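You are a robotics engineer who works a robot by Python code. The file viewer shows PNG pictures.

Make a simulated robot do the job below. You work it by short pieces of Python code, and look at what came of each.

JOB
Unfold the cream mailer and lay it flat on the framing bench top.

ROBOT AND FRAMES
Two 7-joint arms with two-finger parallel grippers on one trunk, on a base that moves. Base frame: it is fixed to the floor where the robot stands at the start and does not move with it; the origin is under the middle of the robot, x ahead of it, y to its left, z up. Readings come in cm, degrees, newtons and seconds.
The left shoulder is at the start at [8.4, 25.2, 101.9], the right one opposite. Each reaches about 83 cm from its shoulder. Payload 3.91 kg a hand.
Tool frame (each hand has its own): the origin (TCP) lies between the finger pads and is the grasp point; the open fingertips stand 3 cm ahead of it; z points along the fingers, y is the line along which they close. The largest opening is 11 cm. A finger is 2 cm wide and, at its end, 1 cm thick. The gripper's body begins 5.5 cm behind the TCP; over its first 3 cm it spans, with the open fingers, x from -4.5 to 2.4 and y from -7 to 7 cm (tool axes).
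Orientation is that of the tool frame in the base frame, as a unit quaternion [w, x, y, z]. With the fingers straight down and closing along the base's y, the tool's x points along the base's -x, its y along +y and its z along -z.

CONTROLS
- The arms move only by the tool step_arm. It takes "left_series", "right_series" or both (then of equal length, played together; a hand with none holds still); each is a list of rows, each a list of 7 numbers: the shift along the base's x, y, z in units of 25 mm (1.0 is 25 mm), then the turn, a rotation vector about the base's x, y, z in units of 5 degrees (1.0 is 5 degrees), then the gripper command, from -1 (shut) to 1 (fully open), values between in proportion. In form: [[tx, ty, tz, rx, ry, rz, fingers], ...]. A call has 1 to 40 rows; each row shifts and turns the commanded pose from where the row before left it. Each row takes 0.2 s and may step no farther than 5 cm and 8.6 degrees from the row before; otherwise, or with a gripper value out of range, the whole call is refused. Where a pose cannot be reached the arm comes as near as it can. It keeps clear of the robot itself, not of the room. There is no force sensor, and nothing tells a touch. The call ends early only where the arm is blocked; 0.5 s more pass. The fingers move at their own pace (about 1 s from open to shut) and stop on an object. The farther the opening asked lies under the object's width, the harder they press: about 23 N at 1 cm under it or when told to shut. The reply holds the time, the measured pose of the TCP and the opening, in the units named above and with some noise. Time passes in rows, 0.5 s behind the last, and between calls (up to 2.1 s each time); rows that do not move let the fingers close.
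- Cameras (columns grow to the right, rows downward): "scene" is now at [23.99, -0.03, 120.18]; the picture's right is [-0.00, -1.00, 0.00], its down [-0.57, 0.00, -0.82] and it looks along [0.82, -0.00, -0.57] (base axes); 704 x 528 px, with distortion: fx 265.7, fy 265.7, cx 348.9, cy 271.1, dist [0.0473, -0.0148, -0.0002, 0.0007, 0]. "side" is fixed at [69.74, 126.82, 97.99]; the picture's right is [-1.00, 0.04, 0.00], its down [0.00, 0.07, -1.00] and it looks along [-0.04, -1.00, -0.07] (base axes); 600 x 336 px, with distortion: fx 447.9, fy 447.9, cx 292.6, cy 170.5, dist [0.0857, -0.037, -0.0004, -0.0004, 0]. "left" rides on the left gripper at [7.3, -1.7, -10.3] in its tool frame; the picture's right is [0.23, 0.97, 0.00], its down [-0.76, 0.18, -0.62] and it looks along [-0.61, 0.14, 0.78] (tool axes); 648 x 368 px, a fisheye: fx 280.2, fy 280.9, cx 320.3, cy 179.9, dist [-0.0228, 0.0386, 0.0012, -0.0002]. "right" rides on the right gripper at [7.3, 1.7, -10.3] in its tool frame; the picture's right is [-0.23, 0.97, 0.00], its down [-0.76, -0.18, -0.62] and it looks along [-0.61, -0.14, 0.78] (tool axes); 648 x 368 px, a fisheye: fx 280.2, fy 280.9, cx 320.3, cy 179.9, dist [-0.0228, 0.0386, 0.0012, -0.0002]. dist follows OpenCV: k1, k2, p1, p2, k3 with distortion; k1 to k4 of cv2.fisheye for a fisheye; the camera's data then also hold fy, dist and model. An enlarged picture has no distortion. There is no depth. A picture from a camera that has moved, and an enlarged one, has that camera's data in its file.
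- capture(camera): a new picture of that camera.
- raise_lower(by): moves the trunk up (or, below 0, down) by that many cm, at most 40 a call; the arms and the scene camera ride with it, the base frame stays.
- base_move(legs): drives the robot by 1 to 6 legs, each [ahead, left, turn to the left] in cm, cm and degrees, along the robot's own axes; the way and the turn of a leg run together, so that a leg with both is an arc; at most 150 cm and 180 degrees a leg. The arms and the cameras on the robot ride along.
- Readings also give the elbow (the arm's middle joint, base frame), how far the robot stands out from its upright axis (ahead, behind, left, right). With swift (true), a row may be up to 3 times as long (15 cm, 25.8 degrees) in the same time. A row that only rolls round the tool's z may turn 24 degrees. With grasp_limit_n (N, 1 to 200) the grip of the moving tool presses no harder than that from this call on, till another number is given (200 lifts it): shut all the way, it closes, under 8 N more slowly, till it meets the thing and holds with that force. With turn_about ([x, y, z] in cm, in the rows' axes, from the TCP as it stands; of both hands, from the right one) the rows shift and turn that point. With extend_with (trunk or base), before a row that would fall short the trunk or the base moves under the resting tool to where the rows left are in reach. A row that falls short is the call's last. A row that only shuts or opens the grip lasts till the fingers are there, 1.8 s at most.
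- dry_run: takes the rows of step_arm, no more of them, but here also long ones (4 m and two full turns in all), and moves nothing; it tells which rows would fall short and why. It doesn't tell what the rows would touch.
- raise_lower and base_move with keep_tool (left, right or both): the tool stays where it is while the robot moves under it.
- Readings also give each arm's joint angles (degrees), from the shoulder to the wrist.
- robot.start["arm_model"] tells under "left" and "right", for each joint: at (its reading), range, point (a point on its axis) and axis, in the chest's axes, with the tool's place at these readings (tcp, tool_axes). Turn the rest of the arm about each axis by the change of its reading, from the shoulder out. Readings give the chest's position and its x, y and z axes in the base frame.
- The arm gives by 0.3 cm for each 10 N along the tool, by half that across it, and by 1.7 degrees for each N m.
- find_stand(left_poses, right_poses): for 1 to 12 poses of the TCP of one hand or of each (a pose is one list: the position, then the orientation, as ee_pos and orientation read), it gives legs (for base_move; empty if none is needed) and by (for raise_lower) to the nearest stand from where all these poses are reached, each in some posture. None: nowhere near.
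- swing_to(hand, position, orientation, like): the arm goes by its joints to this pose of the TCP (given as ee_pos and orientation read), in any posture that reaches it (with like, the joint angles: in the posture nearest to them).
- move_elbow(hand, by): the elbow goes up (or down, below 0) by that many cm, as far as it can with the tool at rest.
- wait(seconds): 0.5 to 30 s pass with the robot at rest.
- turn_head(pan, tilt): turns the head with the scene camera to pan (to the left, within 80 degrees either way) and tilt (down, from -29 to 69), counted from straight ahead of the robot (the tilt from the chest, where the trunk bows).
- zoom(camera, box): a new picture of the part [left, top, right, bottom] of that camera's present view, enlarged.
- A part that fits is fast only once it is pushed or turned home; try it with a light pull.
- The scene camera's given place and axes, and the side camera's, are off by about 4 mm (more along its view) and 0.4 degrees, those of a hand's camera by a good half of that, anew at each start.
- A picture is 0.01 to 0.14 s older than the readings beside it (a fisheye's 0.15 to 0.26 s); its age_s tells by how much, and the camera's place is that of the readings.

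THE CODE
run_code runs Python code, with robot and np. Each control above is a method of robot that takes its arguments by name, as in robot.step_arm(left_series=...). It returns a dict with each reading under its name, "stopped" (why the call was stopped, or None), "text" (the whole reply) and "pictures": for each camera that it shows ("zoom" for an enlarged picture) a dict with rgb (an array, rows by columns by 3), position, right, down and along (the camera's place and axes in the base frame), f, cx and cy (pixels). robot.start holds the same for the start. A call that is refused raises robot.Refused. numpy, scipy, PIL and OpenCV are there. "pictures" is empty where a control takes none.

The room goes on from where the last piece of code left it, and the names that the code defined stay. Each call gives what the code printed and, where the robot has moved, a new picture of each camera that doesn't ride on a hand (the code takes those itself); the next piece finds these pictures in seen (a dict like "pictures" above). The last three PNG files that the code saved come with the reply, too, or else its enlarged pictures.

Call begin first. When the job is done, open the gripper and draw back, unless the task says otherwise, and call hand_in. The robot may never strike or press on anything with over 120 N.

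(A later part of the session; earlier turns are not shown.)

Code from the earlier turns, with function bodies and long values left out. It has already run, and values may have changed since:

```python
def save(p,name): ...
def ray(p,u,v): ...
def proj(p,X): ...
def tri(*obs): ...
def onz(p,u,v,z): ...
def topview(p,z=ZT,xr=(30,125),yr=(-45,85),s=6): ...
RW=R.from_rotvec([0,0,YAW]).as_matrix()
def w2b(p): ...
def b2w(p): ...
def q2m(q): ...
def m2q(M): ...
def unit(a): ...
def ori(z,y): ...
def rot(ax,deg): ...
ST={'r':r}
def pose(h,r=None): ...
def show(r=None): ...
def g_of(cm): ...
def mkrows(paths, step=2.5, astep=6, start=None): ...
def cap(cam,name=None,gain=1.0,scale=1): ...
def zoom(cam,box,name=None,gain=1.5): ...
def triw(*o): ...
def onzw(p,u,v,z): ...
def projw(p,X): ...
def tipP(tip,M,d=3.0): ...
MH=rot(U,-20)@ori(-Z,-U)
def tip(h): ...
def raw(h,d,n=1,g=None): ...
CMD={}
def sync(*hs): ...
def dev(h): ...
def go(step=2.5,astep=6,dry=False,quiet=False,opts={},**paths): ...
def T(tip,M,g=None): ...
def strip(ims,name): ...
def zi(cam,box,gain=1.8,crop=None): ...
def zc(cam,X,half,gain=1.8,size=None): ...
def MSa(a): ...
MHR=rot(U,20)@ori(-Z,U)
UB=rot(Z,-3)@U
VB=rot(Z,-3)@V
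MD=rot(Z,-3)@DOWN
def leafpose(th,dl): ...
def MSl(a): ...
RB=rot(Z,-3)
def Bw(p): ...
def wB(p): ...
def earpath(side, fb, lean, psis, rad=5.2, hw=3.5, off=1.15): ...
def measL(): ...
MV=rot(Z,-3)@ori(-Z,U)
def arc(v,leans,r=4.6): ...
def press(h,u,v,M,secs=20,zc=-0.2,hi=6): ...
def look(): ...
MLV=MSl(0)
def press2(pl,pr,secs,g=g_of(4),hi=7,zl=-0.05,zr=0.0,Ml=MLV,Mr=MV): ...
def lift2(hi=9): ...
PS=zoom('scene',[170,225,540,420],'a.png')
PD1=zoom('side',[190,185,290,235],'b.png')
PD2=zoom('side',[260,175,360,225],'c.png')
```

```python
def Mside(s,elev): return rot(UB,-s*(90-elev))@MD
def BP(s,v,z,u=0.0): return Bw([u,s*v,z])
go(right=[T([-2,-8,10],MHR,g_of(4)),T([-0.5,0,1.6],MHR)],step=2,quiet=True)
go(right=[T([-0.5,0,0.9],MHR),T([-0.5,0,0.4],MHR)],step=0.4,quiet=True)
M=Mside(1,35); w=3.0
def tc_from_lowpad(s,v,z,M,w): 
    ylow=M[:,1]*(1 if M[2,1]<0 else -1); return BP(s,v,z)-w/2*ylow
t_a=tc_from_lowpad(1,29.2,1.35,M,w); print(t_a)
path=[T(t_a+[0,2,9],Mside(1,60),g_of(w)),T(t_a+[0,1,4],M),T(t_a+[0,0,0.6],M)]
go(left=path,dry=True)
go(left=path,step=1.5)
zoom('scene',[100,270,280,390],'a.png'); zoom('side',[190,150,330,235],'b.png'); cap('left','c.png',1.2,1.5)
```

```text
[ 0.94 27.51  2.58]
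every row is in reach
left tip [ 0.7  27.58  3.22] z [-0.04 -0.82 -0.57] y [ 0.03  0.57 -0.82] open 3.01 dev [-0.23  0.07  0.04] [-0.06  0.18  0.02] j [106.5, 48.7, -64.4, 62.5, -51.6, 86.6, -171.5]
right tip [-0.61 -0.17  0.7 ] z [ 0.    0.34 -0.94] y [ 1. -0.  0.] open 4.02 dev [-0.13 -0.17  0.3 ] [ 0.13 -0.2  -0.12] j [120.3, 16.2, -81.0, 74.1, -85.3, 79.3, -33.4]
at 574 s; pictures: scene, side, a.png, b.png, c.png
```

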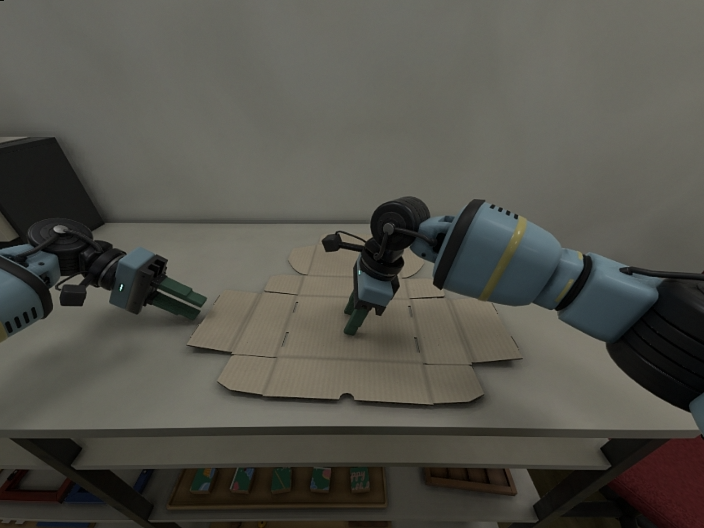

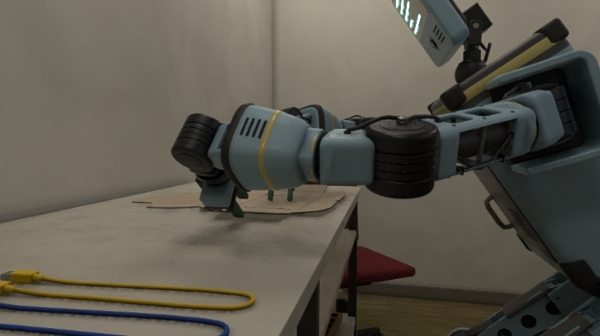

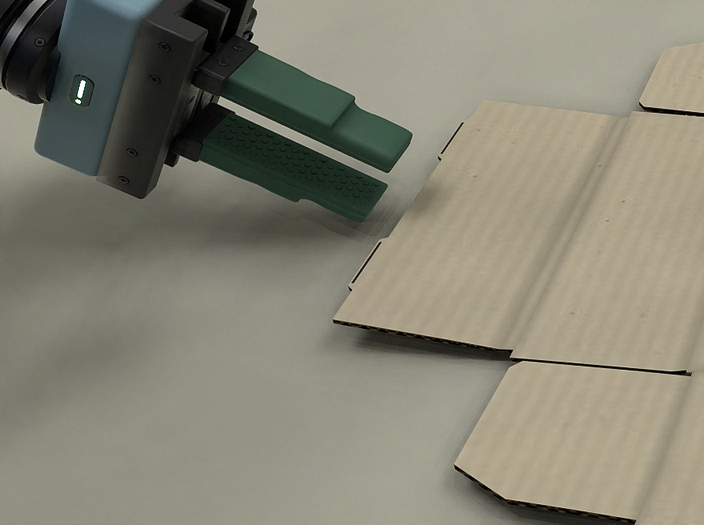

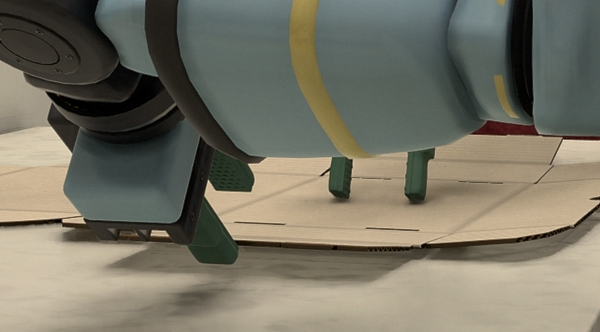

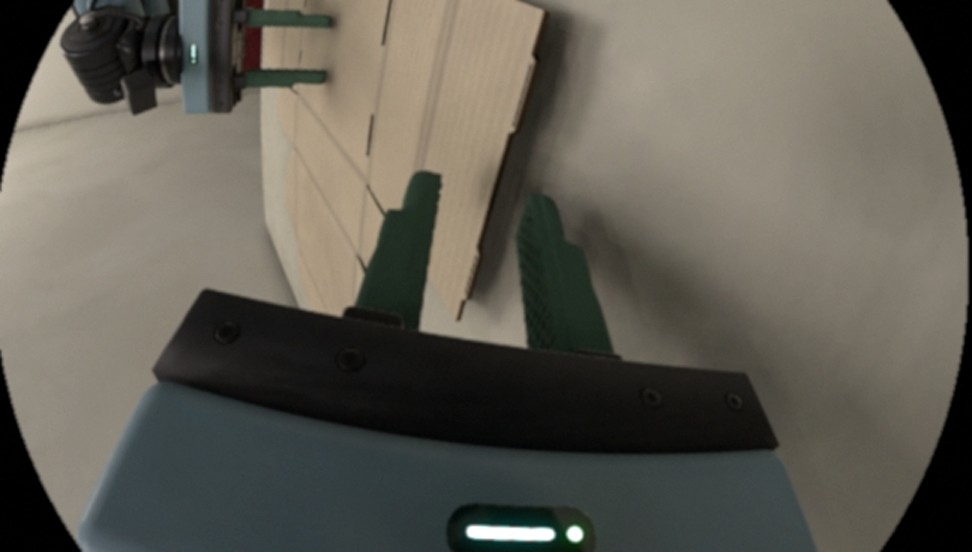

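```python
def tc_of(s,eps,lam,d=5.45):
    e,l=np.radians(eps),np.radians(lam)
    return BP(s,12.55+7.95*np.cos(e)+d*np.cos(l),0.3+7.95*np.sin(e)+d*np.sin(l))
go(left=[T(tc_from_lowpad(1,29.0,1.25,M,w),M),T(tc_from_lowpad(1,26.8,1.25,M,w),M)],step=0.4)
zoom('scene',[130,270,280,380],'a.png'); cap('left','b.png',1.2,1.5)
```

```text
left tip [ 0.54 25.16  2.4 ] z [-0.04 -0.82 -0.57] y [ 0.03  0.57 -0.82] open 3.01 dev [-0.27  0.05 -0.08] [-0.06  0.18  0.02] j [105.2, 47.8, -64.3, 65.8, -52.4, 83.3, -169.4]
right tip [-0.61 -0.17  0.7 ] z [ 0.    0.34 -0.94] y [ 1. -0.  0.] open 4.02 dev [-0.13 -0.17  0.3 ] [ 0.13 -0.2  -0.12] j [120.3, 16.2, -81.0, 74.1, -85.3, 79.3, -33.4]
at 576 s; pictures: scene, side, a.png, b.png
```

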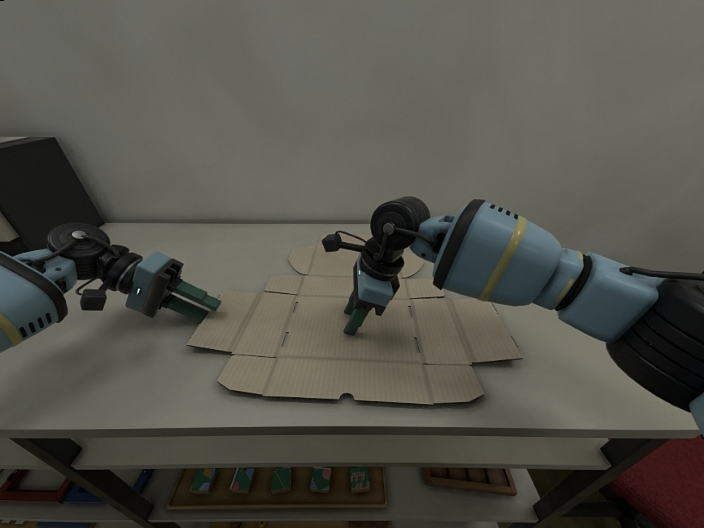

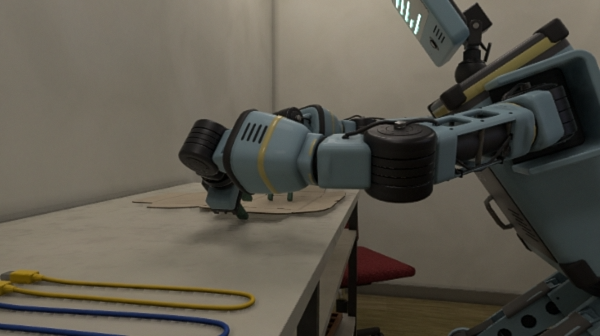

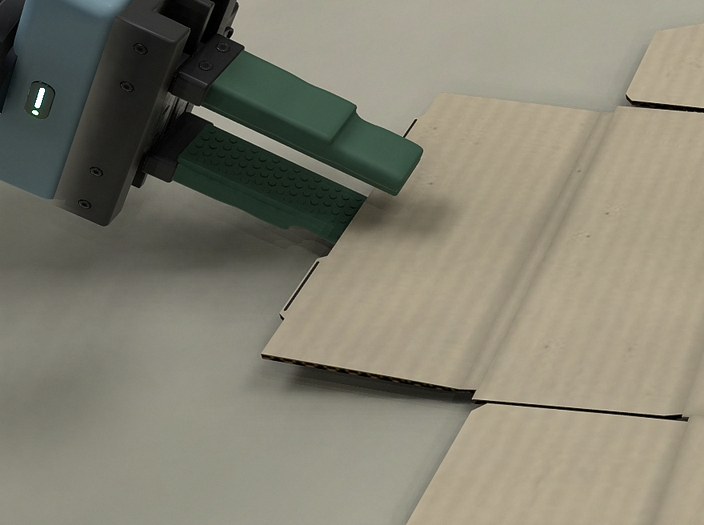

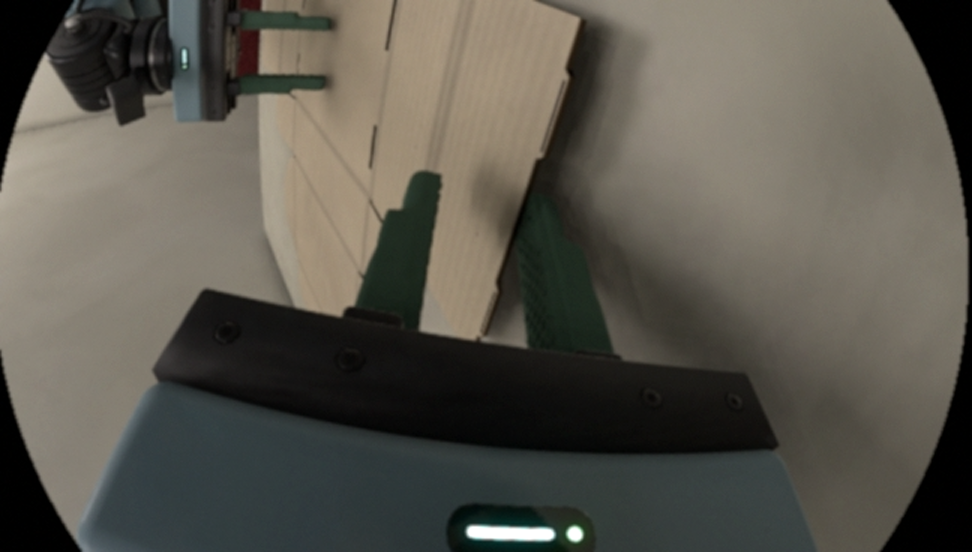

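```python
go(left=[T(tc_of(1,8,35),M)],step=0.4,quiet=True)
go(left=[(None,None,g_of(1.5)),(None,None,g_of(0.8)),(None,None,g_of(0.4))]+[(None,None,-1)]*3)
zoom('scene',[130,250,300,380],'a.png')
go(left=[T(tc_of(1,e,35),M) for e in (15,22,29,36,42,47,52)],step=0.5)
zoom('scene',[130,230,320,380],'b.png')
```

```text
left tip [ 0.61 23.72  4.47] z [-0.04 -0.82 -0.57] y [ 0.03  0.57 -0.82] open 0.22 dev [-0.16 -0.33 -0.07] [-0.29 -0.1   0.02] j [106.7, 47.6, -63.7, 67.7, -52.6, 83.1, -166.3]
right tip [-0.62 -0.16  0.7 ] z [ 0.    0.34 -0.94] y [ 1. -0.  0.] open 4.02 dev [-0.13 -0.16  0.3 ] [ 0.13 -0.2  -0.12] j [120.3, 16.2, -81.0, 74.1, -85.3, 79.3, -33.4]
left tip [ 0.41 21.05  9.81] z [-0.04 -0.81 -0.58] y [ 0.03  0.58 -0.81] open 0.23 dev [-0.2  -0.06  0.14] [ 0.47 -0.03  0.02] j [111.5, 46.4, -63.7, 71.5, -53.0, 82.7, -158.6]
right tip [-0.63 -0.14  0.7 ] z [ 0.    0.34 -0.94] y [1. 0. 0.] open 4.02 dev [-0.14 -0.15  0.3 ] [ 0.13 -0.23  0.03] j [120.0, 16.2, -81.1, 74.0, -85.4, 79.1, -33.5]
at 584 s; pictures: scene, side, a.png, b.png
```

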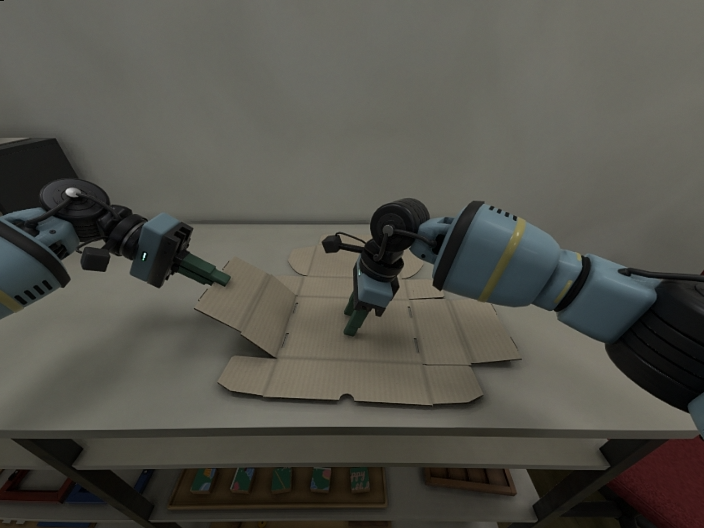

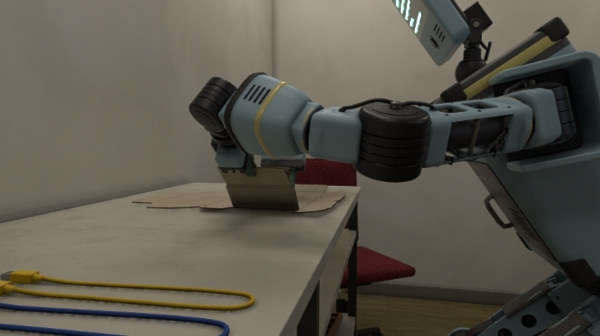

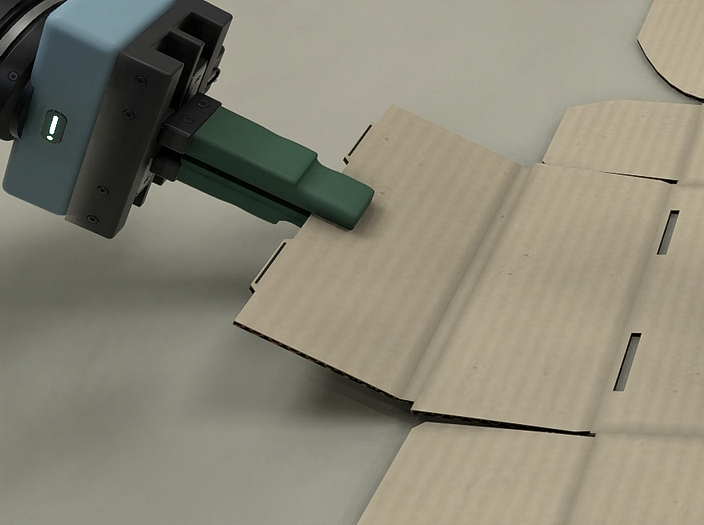

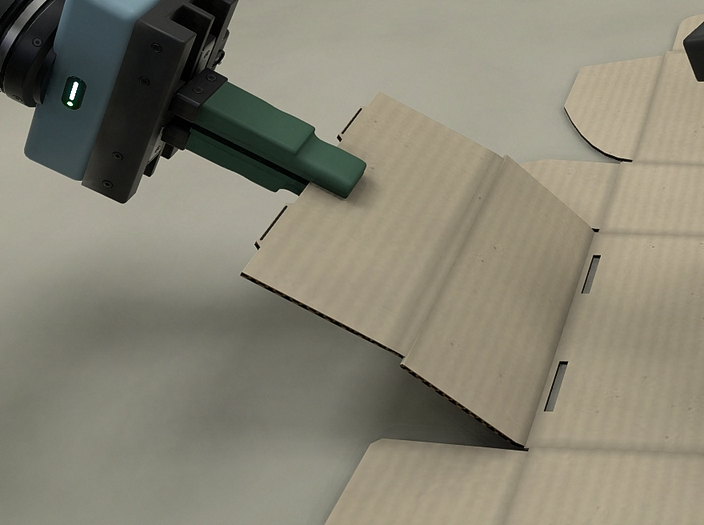

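```python
ST['r']=robot.wait(seconds=10)
go(left=[(None,None,g_of(3))]*3,quiet=True)
t1=CMD['left'][0]+3*M[:,2]
go(left=[T(t1+[0,6,1],M),T(t1+[0,7,8],Mside(1,60),g_of(4))],step=1.5,quiet=True)
zoom('scene',[130,230,320,380],'a.png')
go(left=[T(BP(1,22,18),MLV)],step=2,quiet=True)
zoom('scene',[130,230,320,380],'b.png')
```

```text
at 601 s; pictures: scene, side, a.png, b.png
```

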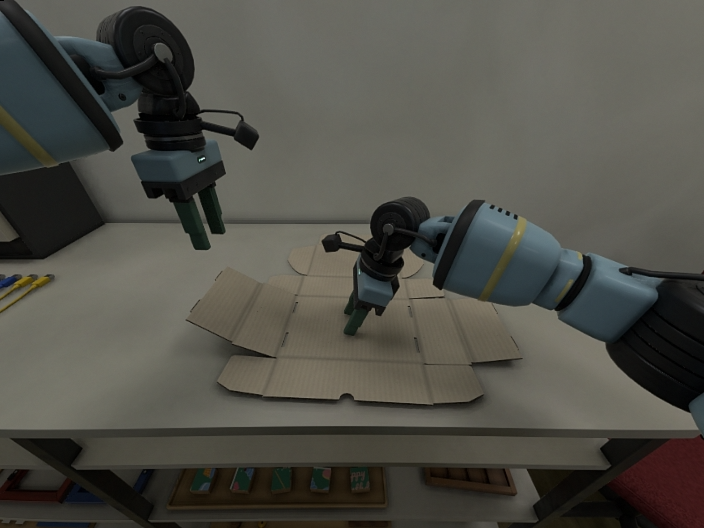

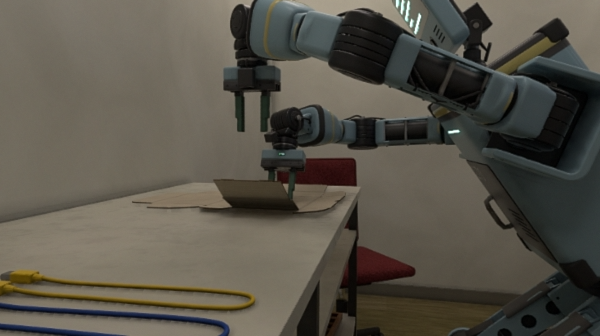

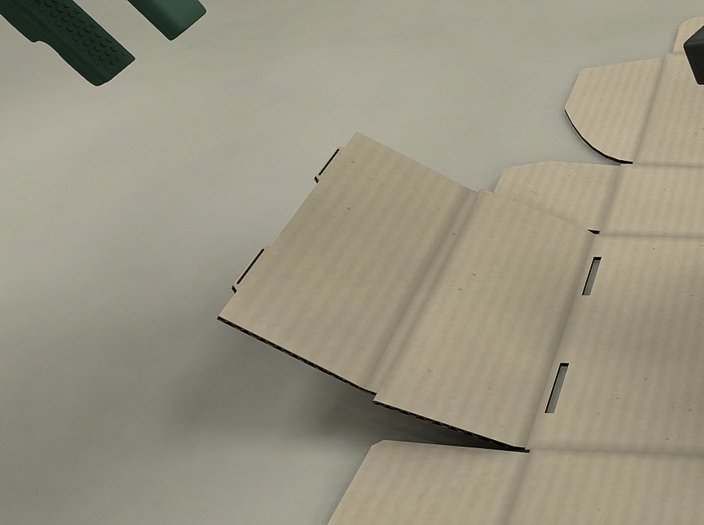

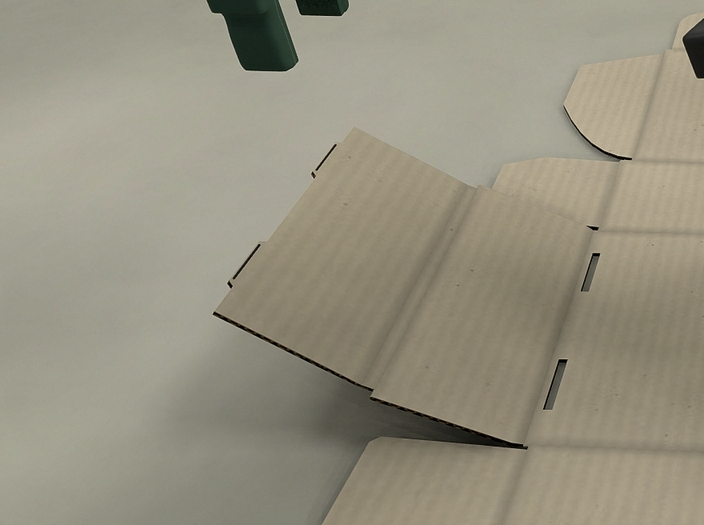

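```python
def onu(p,a,b,uB):
    o,d=ray(p,a,b); o=wB(b2w(o)); d=RB.T@(RW.T@d); return o+d*(uB-o[0])/d[0]
PS=zoom('scene',[130,230,320,380])
f=onu(PS,527,446,-8.05); r1=onu(PS,371,397,-8.05); r2=onu(PS,362,385,-7.4); e=onu(PS,213,312,-7.4)
print(f,r1,r2,e)
ang=lambda a,b: np.degrees(np.arctan2(b[2]-a[2],abs(b[1]-a[1])))
print(ang(f,r1),ang(r2,e))
```

```text
[-8.05 12.52  0.43] [-8.05 19.46  3.61] [-7.4  20.16  3.66] [-7.4  25.82  8.23]
24.64115258080413 38.90075408885189
at 601 s; pictures: 424_zoom.png
```

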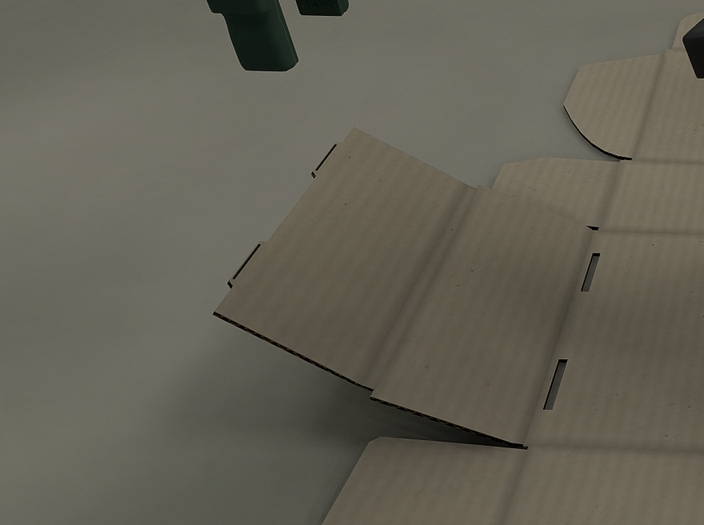

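```python
M=Mside(1,37)
t2=tc_of(1,25,37)
go(left=[T(t2+[0,7,10],Mside(1,60),g_of(3)),T(t2-4.5*M[:,2],M),T(t2,M)],step=1.5)
i0=zi('scene',[130,230,320,380],1.5)
go(left=[(None,None,g_of(1.5)),(None,None,g_of(0.8)),(None,None,g_of(0.4))]+[(None,None,-1)]*3,quiet=True)
go(left=[T(tc_of(1,e,l),Mside(1,l)) for e,l in ((32,36),(39,35),(46,34),(52,33),(58,32),(63,31))],step=0.5)
i1=zi('scene',[130,230,320,380],1.5)
strip([i0,i1],'a.png')
```

```text
left tip [ 0.39 23.3   7.05] z [-0.04 -0.8  -0.6 ] y [ 0.03  0.6  -0.8 ] open 3.02 dev [-0.34  0.01  0.11] [ 0.04 -0.13  0.07] j [111.6, 48.0, -67.0, 69.9, -52.3, 82.8, -162.7]
right tip [-0.63 -0.15  0.7 ] z [ 0.    0.34 -0.94] y [ 1. -0.  0.] open 4.01 dev [-0.14 -0.16  0.3 ] [ 0.13 -0.2  -0.12] j [120.9, 16.3, -81.7, 74.2, -84.7, 78.9, -33.3]
left tip [ 0.32 20.04 10.2 ] z [-0.04 -0.86 -0.51] y [ 0.03  0.51 -0.86] open 0.22 dev [-0.24  0.03  0.  ] [-0.13 -0.11  0.11] j [111.0, 46.5, -64.8, 71.8, -48.5, 80.0, -160.2]
right tip [-0.62 -0.15  0.7 ] z [ 0.01  0.34 -0.94] y [ 1.   -0.    0.01] open 4.01 dev [-0.14 -0.16  0.3 ] [ 0.06 -0.29 -0.14] j [120.3, 16.2, -81.9, 74.0, -84.8, 78.6, -33.6]
at 612 s; pictures: scene, side, a.png
```

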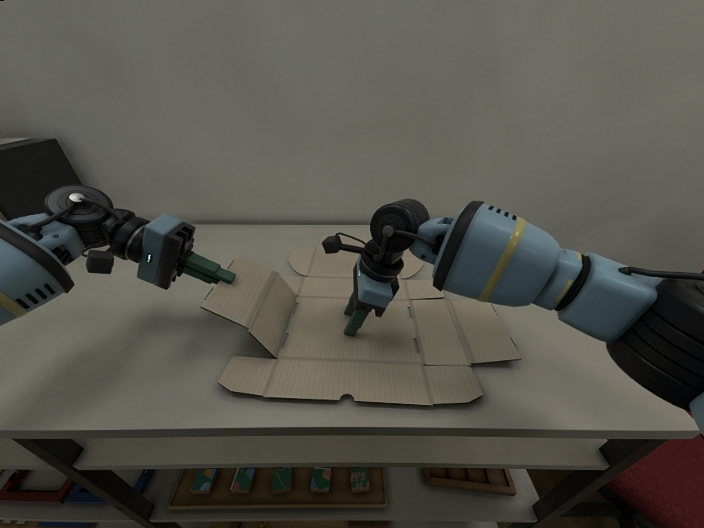

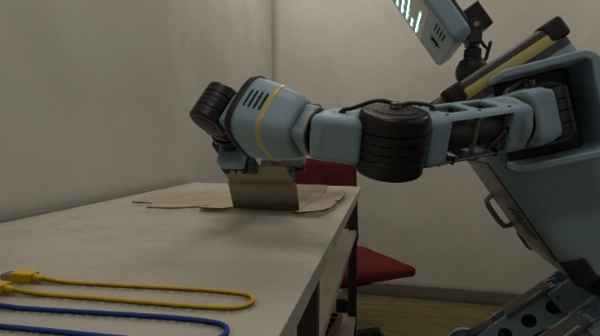

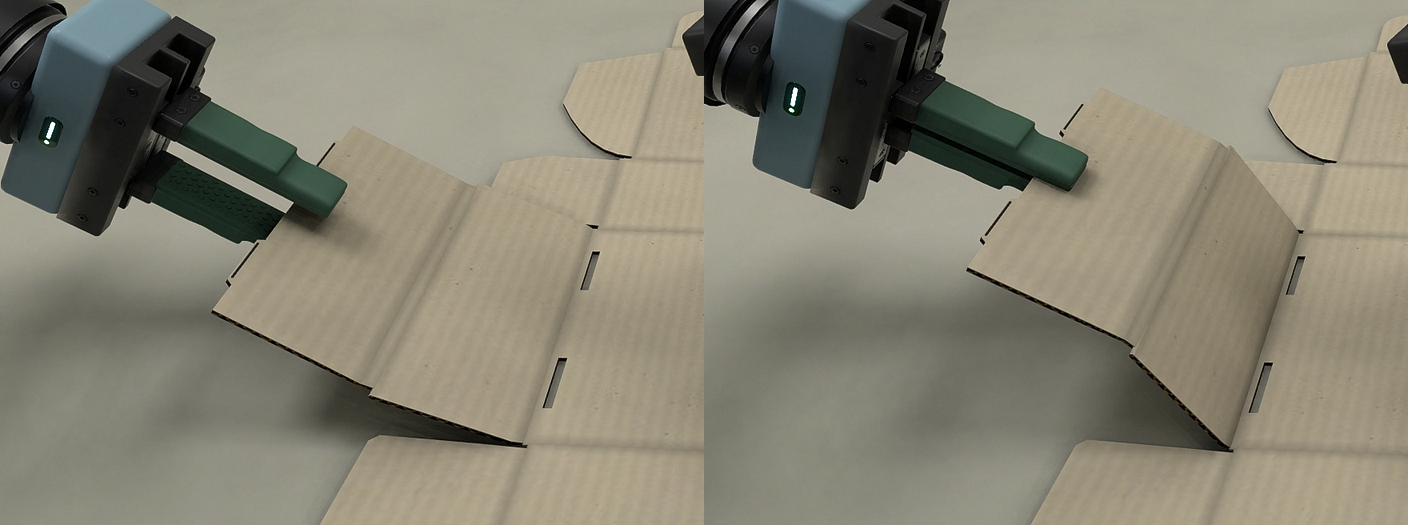

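```python
ST['r']=robot.wait(seconds=25)
M=CMD['left'][1]
go(left=[(None,None,g_of(3))]*3,quiet=True)
t1=CMD['left'][0]+3*M[:,2]
go(left=[T(t1+[0,6,2],M),T(t1+[0,7,9],Mside(1,60),g_of(4)),T(BP(1,22,20),MLV)],step=2,quiet=True)
PS=zoom('scene',[130,230,320,380],'a.png')
```

```text
at 643 s; pictures: scene, side, a.png
```

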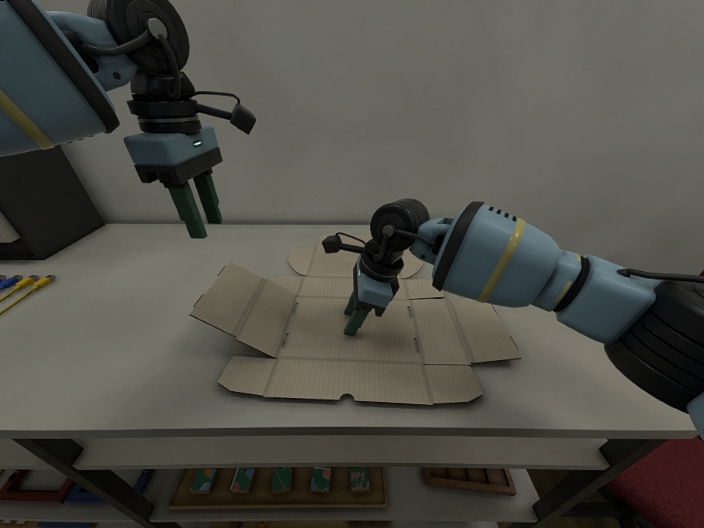

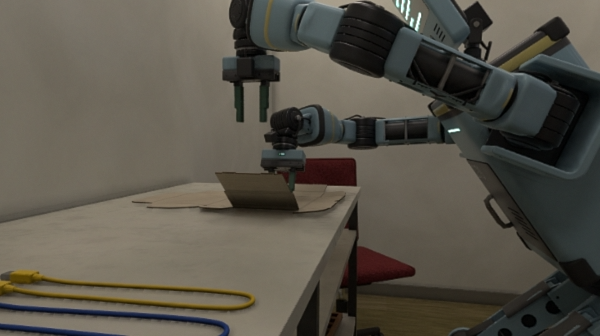

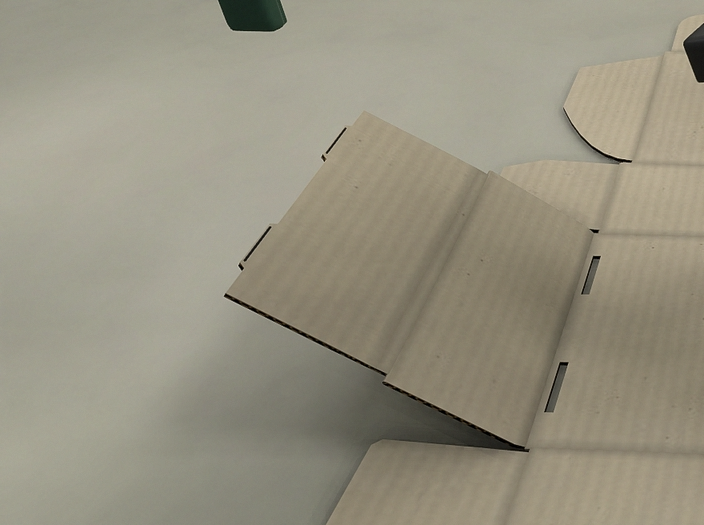

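```python
f=onu(PS,527,449,-8.05); r1=onu(PS,384,381,-8.05); r2=onu(PS,376,370,-7.4); e=onu(PS,225,294,-7.4); print(ang(f,r1),ang(r2,e))
def laydown(h,s,Mv,e0,secs):
    r_=7.0
    pts=[T(BP(s,12.55+r_*np.cos(np.radians(a))-1.0*min(1,a/15),0.5+r_*np.sin(np.radians(a))),Mv) for a in np.linspace(e0,6,6)]
    go(**{h:[T(pts[0][0]+3*Mv[:,2]+[0,0,4],Mv,g_of(4)),pts[0]]},step=2,quiet=True)
    go(**{h:pts[1:]+[T(BP(s,19.6,0.0),Mv)]},step=0.5,quiet=True); print(wB(tip(h)),dev(h)[0])
    while secs>0: ST['r']=robot.wait(seconds=min(30,secs)); secs-=30
    go(**{h:[T(BP(s,19.6,9),Mv)]},step=1.5,quiet=True)
laydown('left',1,MLV,42,60)
PS=zoom('scene',[150,260,320,390],'a.png'); zoom('side',[170,160,350,235],'c.png')
```

```text
37.43440527325073 39.293723047688246
[-0.1  19.28  0.5 ] [-0.12 -0.31  0.5 ]
at 710 s; pictures: scene, side, a.png, c.png
```

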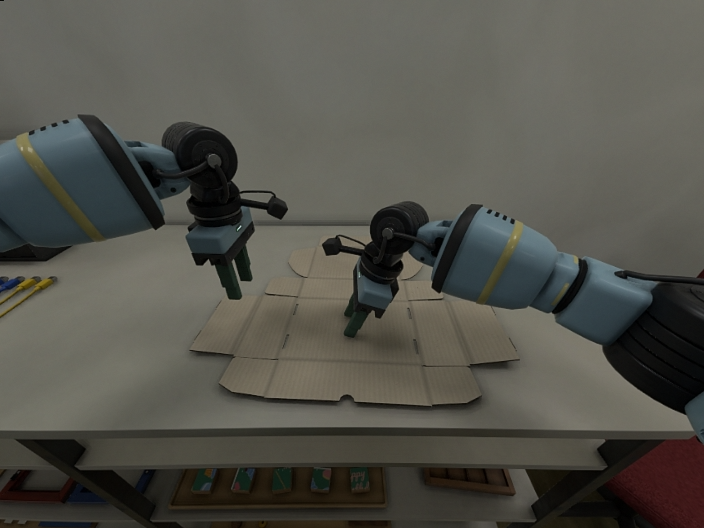

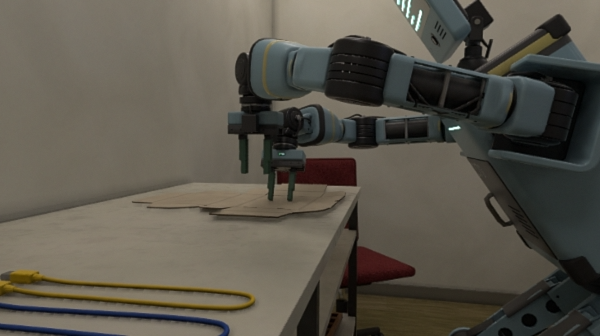

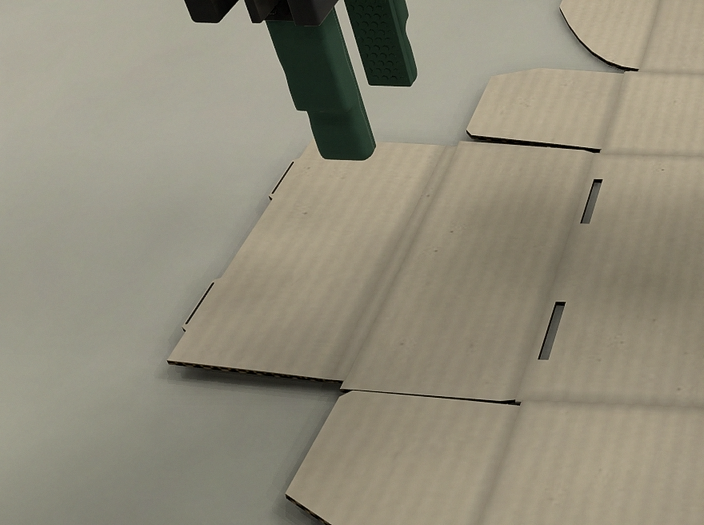

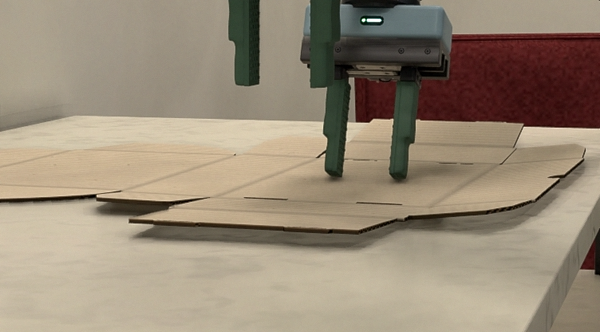

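```python
go(right=[T([-0.5,0,2],MHR),T([-2,-10,10],MHR),T([-1,-26,14],MSa(10),g_of(3))],step=2,quiet=True)
go(left=[T([-1,6,9],MH,g_of(4)),T([-0.5,0,1.6],MH)],step=2,quiet=True)
go(left=[T([-0.5,0,0.9],MH),T([-0.5,0,0.45],MH)],step=0.4,quiet=True)
M=Mside(-1,36); w=3.0
t_a=tc_from_lowpad(-1,29.4,1.35,M,w); print(t_a,M[:,2])
path=[T(t_a+[0,-2,10],Mside(-1,65),g_of(w)),T(t_a+[0,-1,4],M),T(t_a+[0,0,0.6],M)]
go(right=path,dry=True)
go(right=path,step=1.5)
zoom('scene',[430,280,610,400],'a.png'); cap('right','c.png',1.2,1.5)
```

```text
[ -2.03 -29.27   2.56] [ 0.04  0.81 -0.59]
every row is in reach
left tip [-0.66 -0.02  0.74] z [ 0.   -0.34 -0.94] y [-1. -0. -0.] open 4.01 dev [-0.16 -0.03  0.29] [ 0.08 -0.08  0.02] j [123.2, 16.6, -87.5, 73.9, -80.7, 75.1, -33.8]
right tip [ -2.28 -29.55   2.95] z [ 0.04  0.81 -0.59] y [0.03 0.58 0.81] open 2.97 dev [-0.25 -0.29 -0.22] [ 0.15  0.15 -0.14] j [98.4, 56.6, -57.9, 75.0, -53.9, 80.4, -165.4]
at 723 s; pictures: scene, side, a.png, c.png
```

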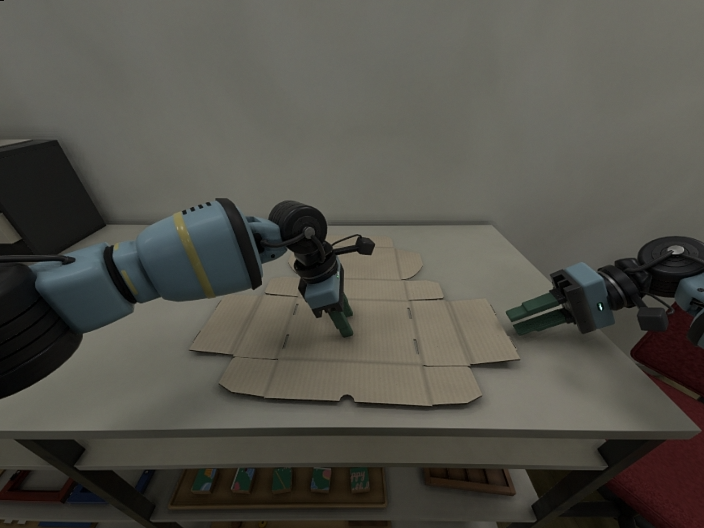

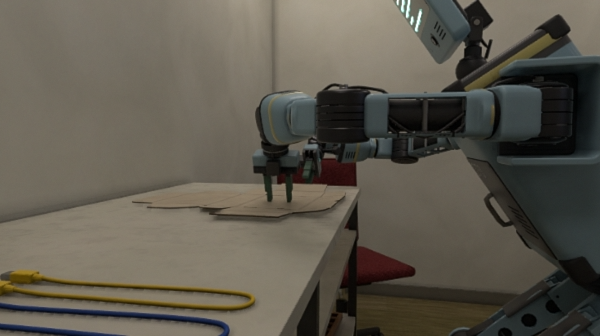

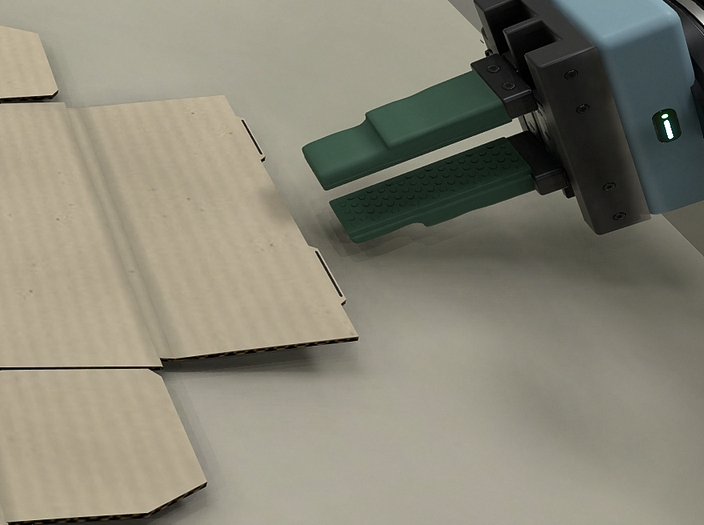

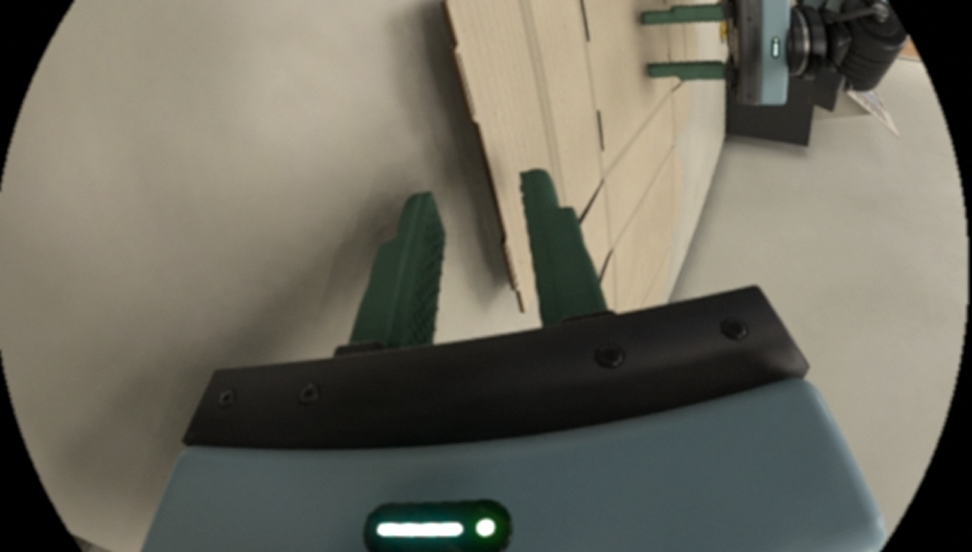

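```python
print(b2w(ST['r']['right_elbow']))
off=np.array([0.2,0.2,0.2])
go(right=[T(tc_from_lowpad(-1,29.0,1.25,M,w)+off,M),T(tc_from_lowpad(-1,26.7,1.25,M,w)+off,M)],step=0.4)
i0=zi('scene',[410,260,590,390],1.5)
go(right=[T(tc_of(-1,12,36)+off,M)],step=0.4,quiet=True)
i1=zi('scene',[410,260,590,390],1.5)
strip([i0,i1],'a.png')
```

```text
[-33.27 -51.87  13.45]
left tip [-0.66 -0.02  0.74] z [ 0.   -0.34 -0.94] y [-1. -0. -0.] open 4.01 dev [-0.16 -0.03  0.29] [ 0.08 -0.08  0.02] j [123.2, 16.6, -87.5, 73.9, -80.7, 75.1, -33.8]
right tip [ -2.01 -26.55   2.56] z [ 0.04  0.81 -0.59] y [0.03 0.58 0.81] open 2.97 dev [-0.32 -0.18 -0.11] [ 0.15  0.15 -0.14] j [97.9, 54.8, -58.2, 77.9, -55.5, 77.1, -162.4]
at 727 s; pictures: scene, side, a.png
```

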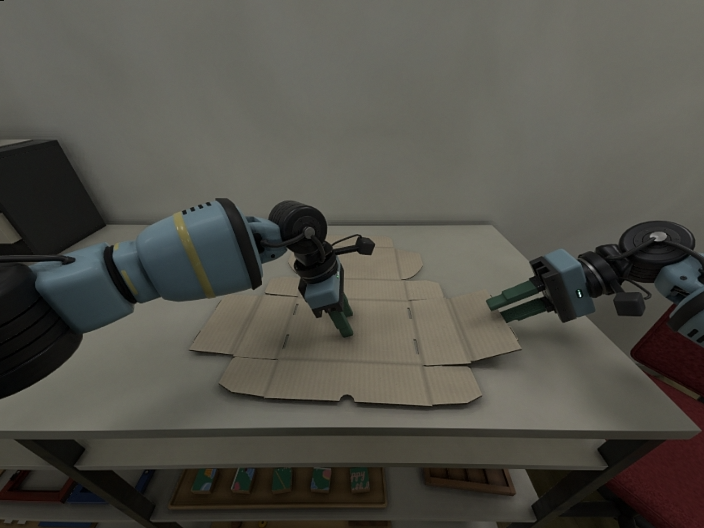

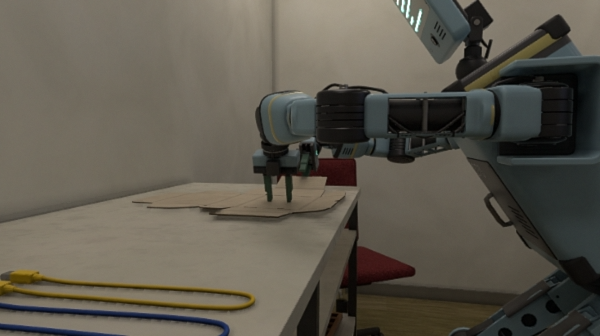

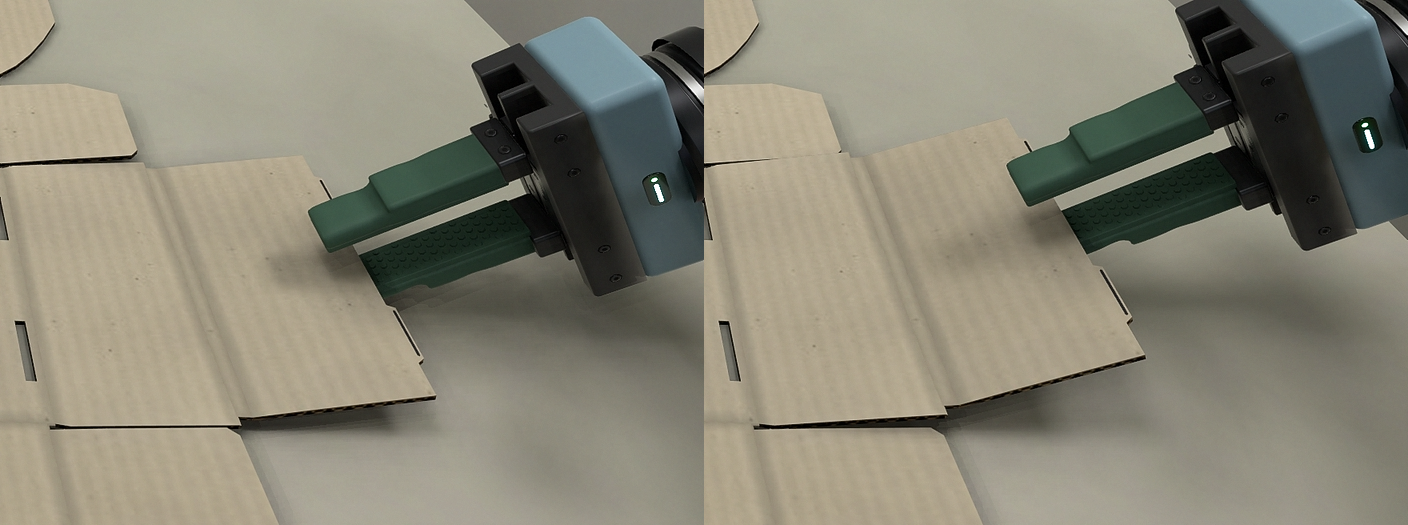

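```python
go(right=[(None,None,g_of(2.2)),(None,None,g_of(1.5)),(None,None,g_of(0.8)),(None,None,g_of(0.4))]+[(None,None,-1)]*3)
i0=zi('scene',[400,240,590,390],1.5)
assert 0.1<ST['r']['right_opening']<0.5
go(right=[T(tc_of(-1,e,l)+off,Mside(-1,l)) for e,l in ((18,36),(25,36),(32,36),(39,35),(46,34),(52,33),(58,32),(64,31))],step=0.5)
i1=zi('scene',[400,240,590,390],1.5)
ST['r']=robot.wait(seconds=28)
M=CMD['right'][1]
go(right=[(None,None,g_of(3))]*3,quiet=True)
t1=CMD['right'][0]+3*M[:,2]
go(right=[T(t1+[0,-6,2],M),T(t1+[0,-7,9],Mside(-1,60),g_of(4)),T(BP(-1,22,20),MV)],step=2,quiet=True)
strip([i0,i1],'a.png'); PS=zoom('scene',[400,240,590,390],'b.png')
```

```text
left tip [-0.65 -0.02  0.74] z [ 0.   -0.34 -0.94] y [-1.  0. -0.] open 4.01 dev [-0.15 -0.03  0.29] [ 0.07 -0.1  -0.07] j [123.2, 16.6, -87.5, 73.9, -80.7, 75.0, -33.8]
right tip [ -1.87 -25.48   5.3 ] z [ 0.04  0.81 -0.58] y [0.03 0.58 0.81] open 0.19 dev [-0.24 -0.2  -0.07] [ 0.38 -0.09  0.13] j [100.3, 54.3, -57.5, 79.4, -55.9, 77.9, -158.7]
left tip [-0.65 -0.02  0.74] z [ 0.   -0.34 -0.94] y [-1.  0. -0.] open 4.01 dev [-0.15 -0.03  0.29] [ 0.17 -0.18 -0.13] j [123.2, 16.6, -87.5, 73.9, -80.7, 75.0, -33.8]
right tip [ -1.83 -21.56  10.34] z [ 0.04  0.85 -0.52] y [0.03 0.52 0.86] open 0.19 dev [-0.4  -0.29 -0.11] [-0.13  0.14  0.  ] j [103.8, 52.1, -56.6, 82.1, -53.3, 75.7, -152.6]
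at 768 s; pictures: scene, side, a.png, b.png
```

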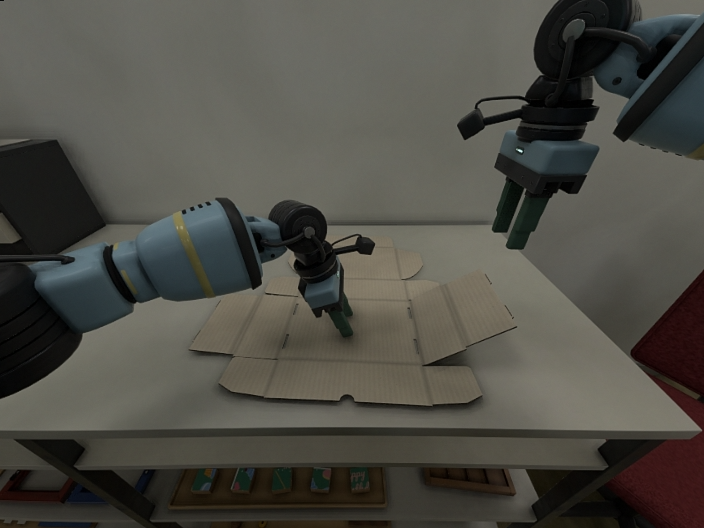

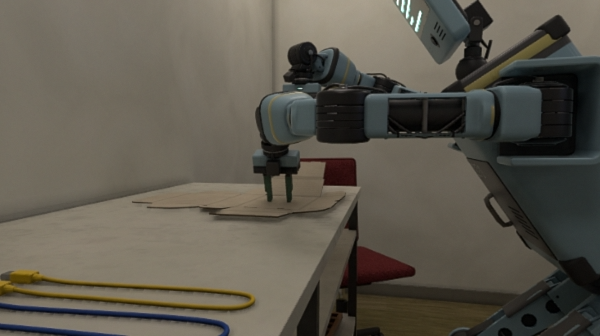

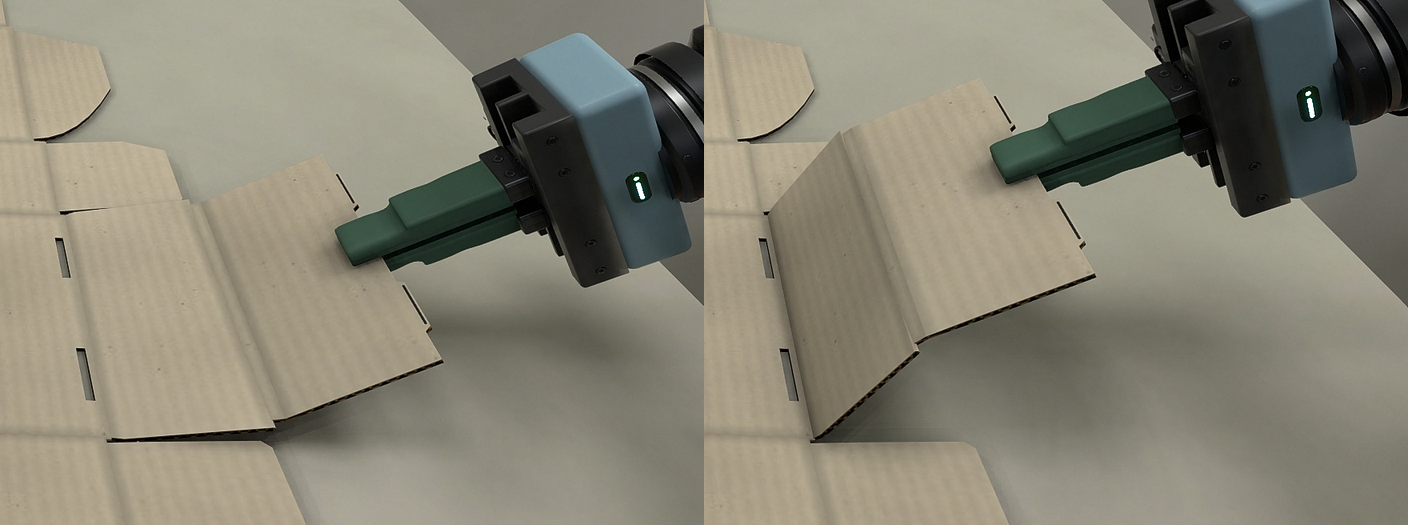

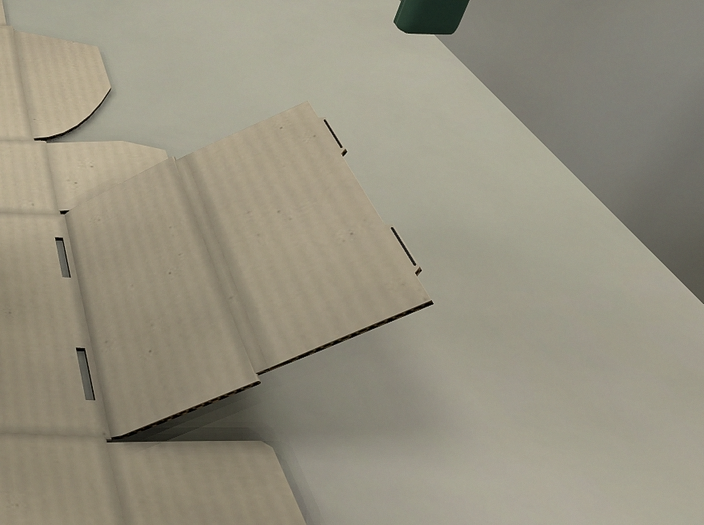

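```python
laydown('right',-1,MV,42,60)
go(left=[T([-0.5,0,2],MH),T([0,8,9],MLV)],step=1.5,quiet=True)
Ml=rot(VB,-15)@MLV; Mr=rot(VB,-15)@MV
go(left=[T(Bw([11.4,15.5,7]),Ml),T(Bw([11.4,15.5,0.3]),Ml)],right=[T(Bw([11.4,-15.5,7]),Mr),T(Bw([11.4,-15.5,0.3]),Mr)],dry=True)
zoom('side',[170,160,350,235],'c.png')
```

```text
[ -0.43 -19.51   0.52] [-0.43  0.1   0.52]
every row is in reach
at 839 s; pictures: scene, side, c.png
```

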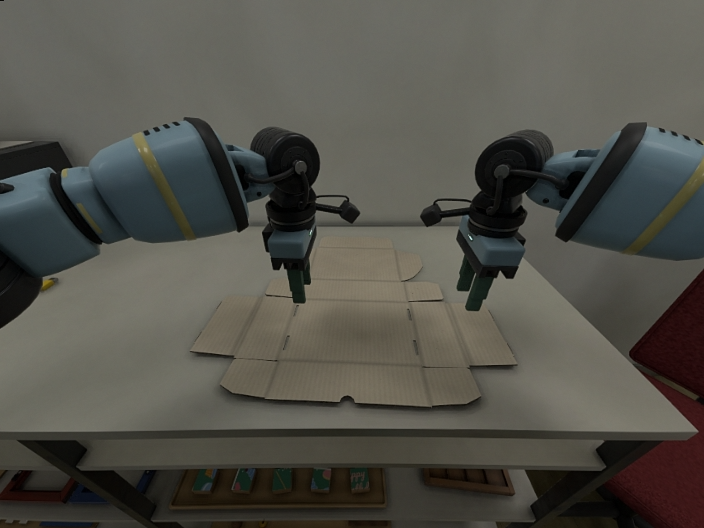

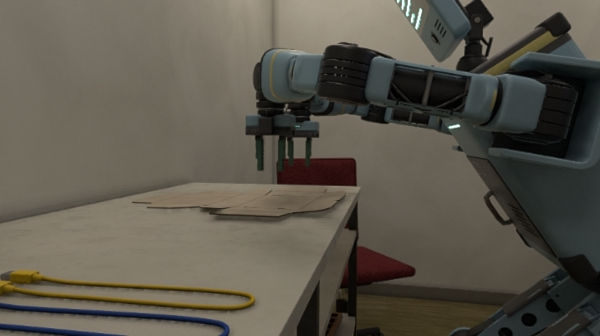

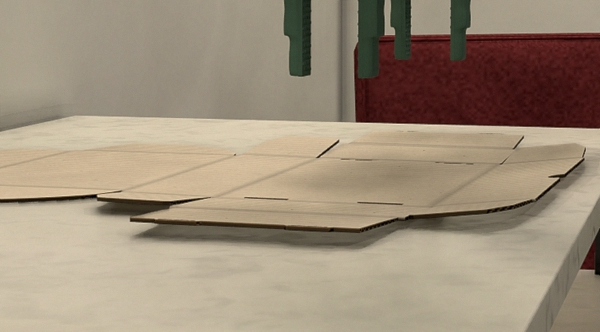

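```python
press2((11.4,15.5),(11.4,-15.5),45,g=-1,zl=0.25,zr=0.3,Ml=Ml,Mr=Mr)
lift2(9)
go(left=[T([-6,24,18],MSl(10),1),T([-14,28,24],MSl(10))],right=[T([-6,-24,18],MSa(10),1),T([-14,-28,24],MSa(10))],step=2)
ST['r']=robot.wait(seconds=30)
PS=zoom('scene',[170,225,540,420],'a.png'); PD1=zoom('side',[120,175,290,235],'b.png'); PD2=zoom('side',[260,175,360,225],'c.png')
```

```text
left [11.14 15.38  0.73] [-0.28 -0.1   0.47]
right [ 11.07 -15.74   0.72] [-0.36 -0.24  0.41]
left tip [-14.24  27.84  23.88] z [-0.01 -0.17 -0.98] y [-1.    0.05 -0.  ] open 10.96 dev [-0.25 -0.16 -0.12] [ 0.01 -0.18  0.14] j [146.3, 54.5, -75.0, 99.1, -62.9, 111.8, -38.0]
right tip [-14.33 -28.29  23.92] z [ 0.02  0.17 -0.99] y [ 1.   -0.07  0.  ] open 10.99 dev [-0.35 -0.27 -0.07] [-0.28 -0.25 -0.39] j [145.8, 54.8, -73.9, 99.9, -64.1, 111.7, -31.5]
at 923 s; pictures: scene, side, a.png, b.png, c.png
```

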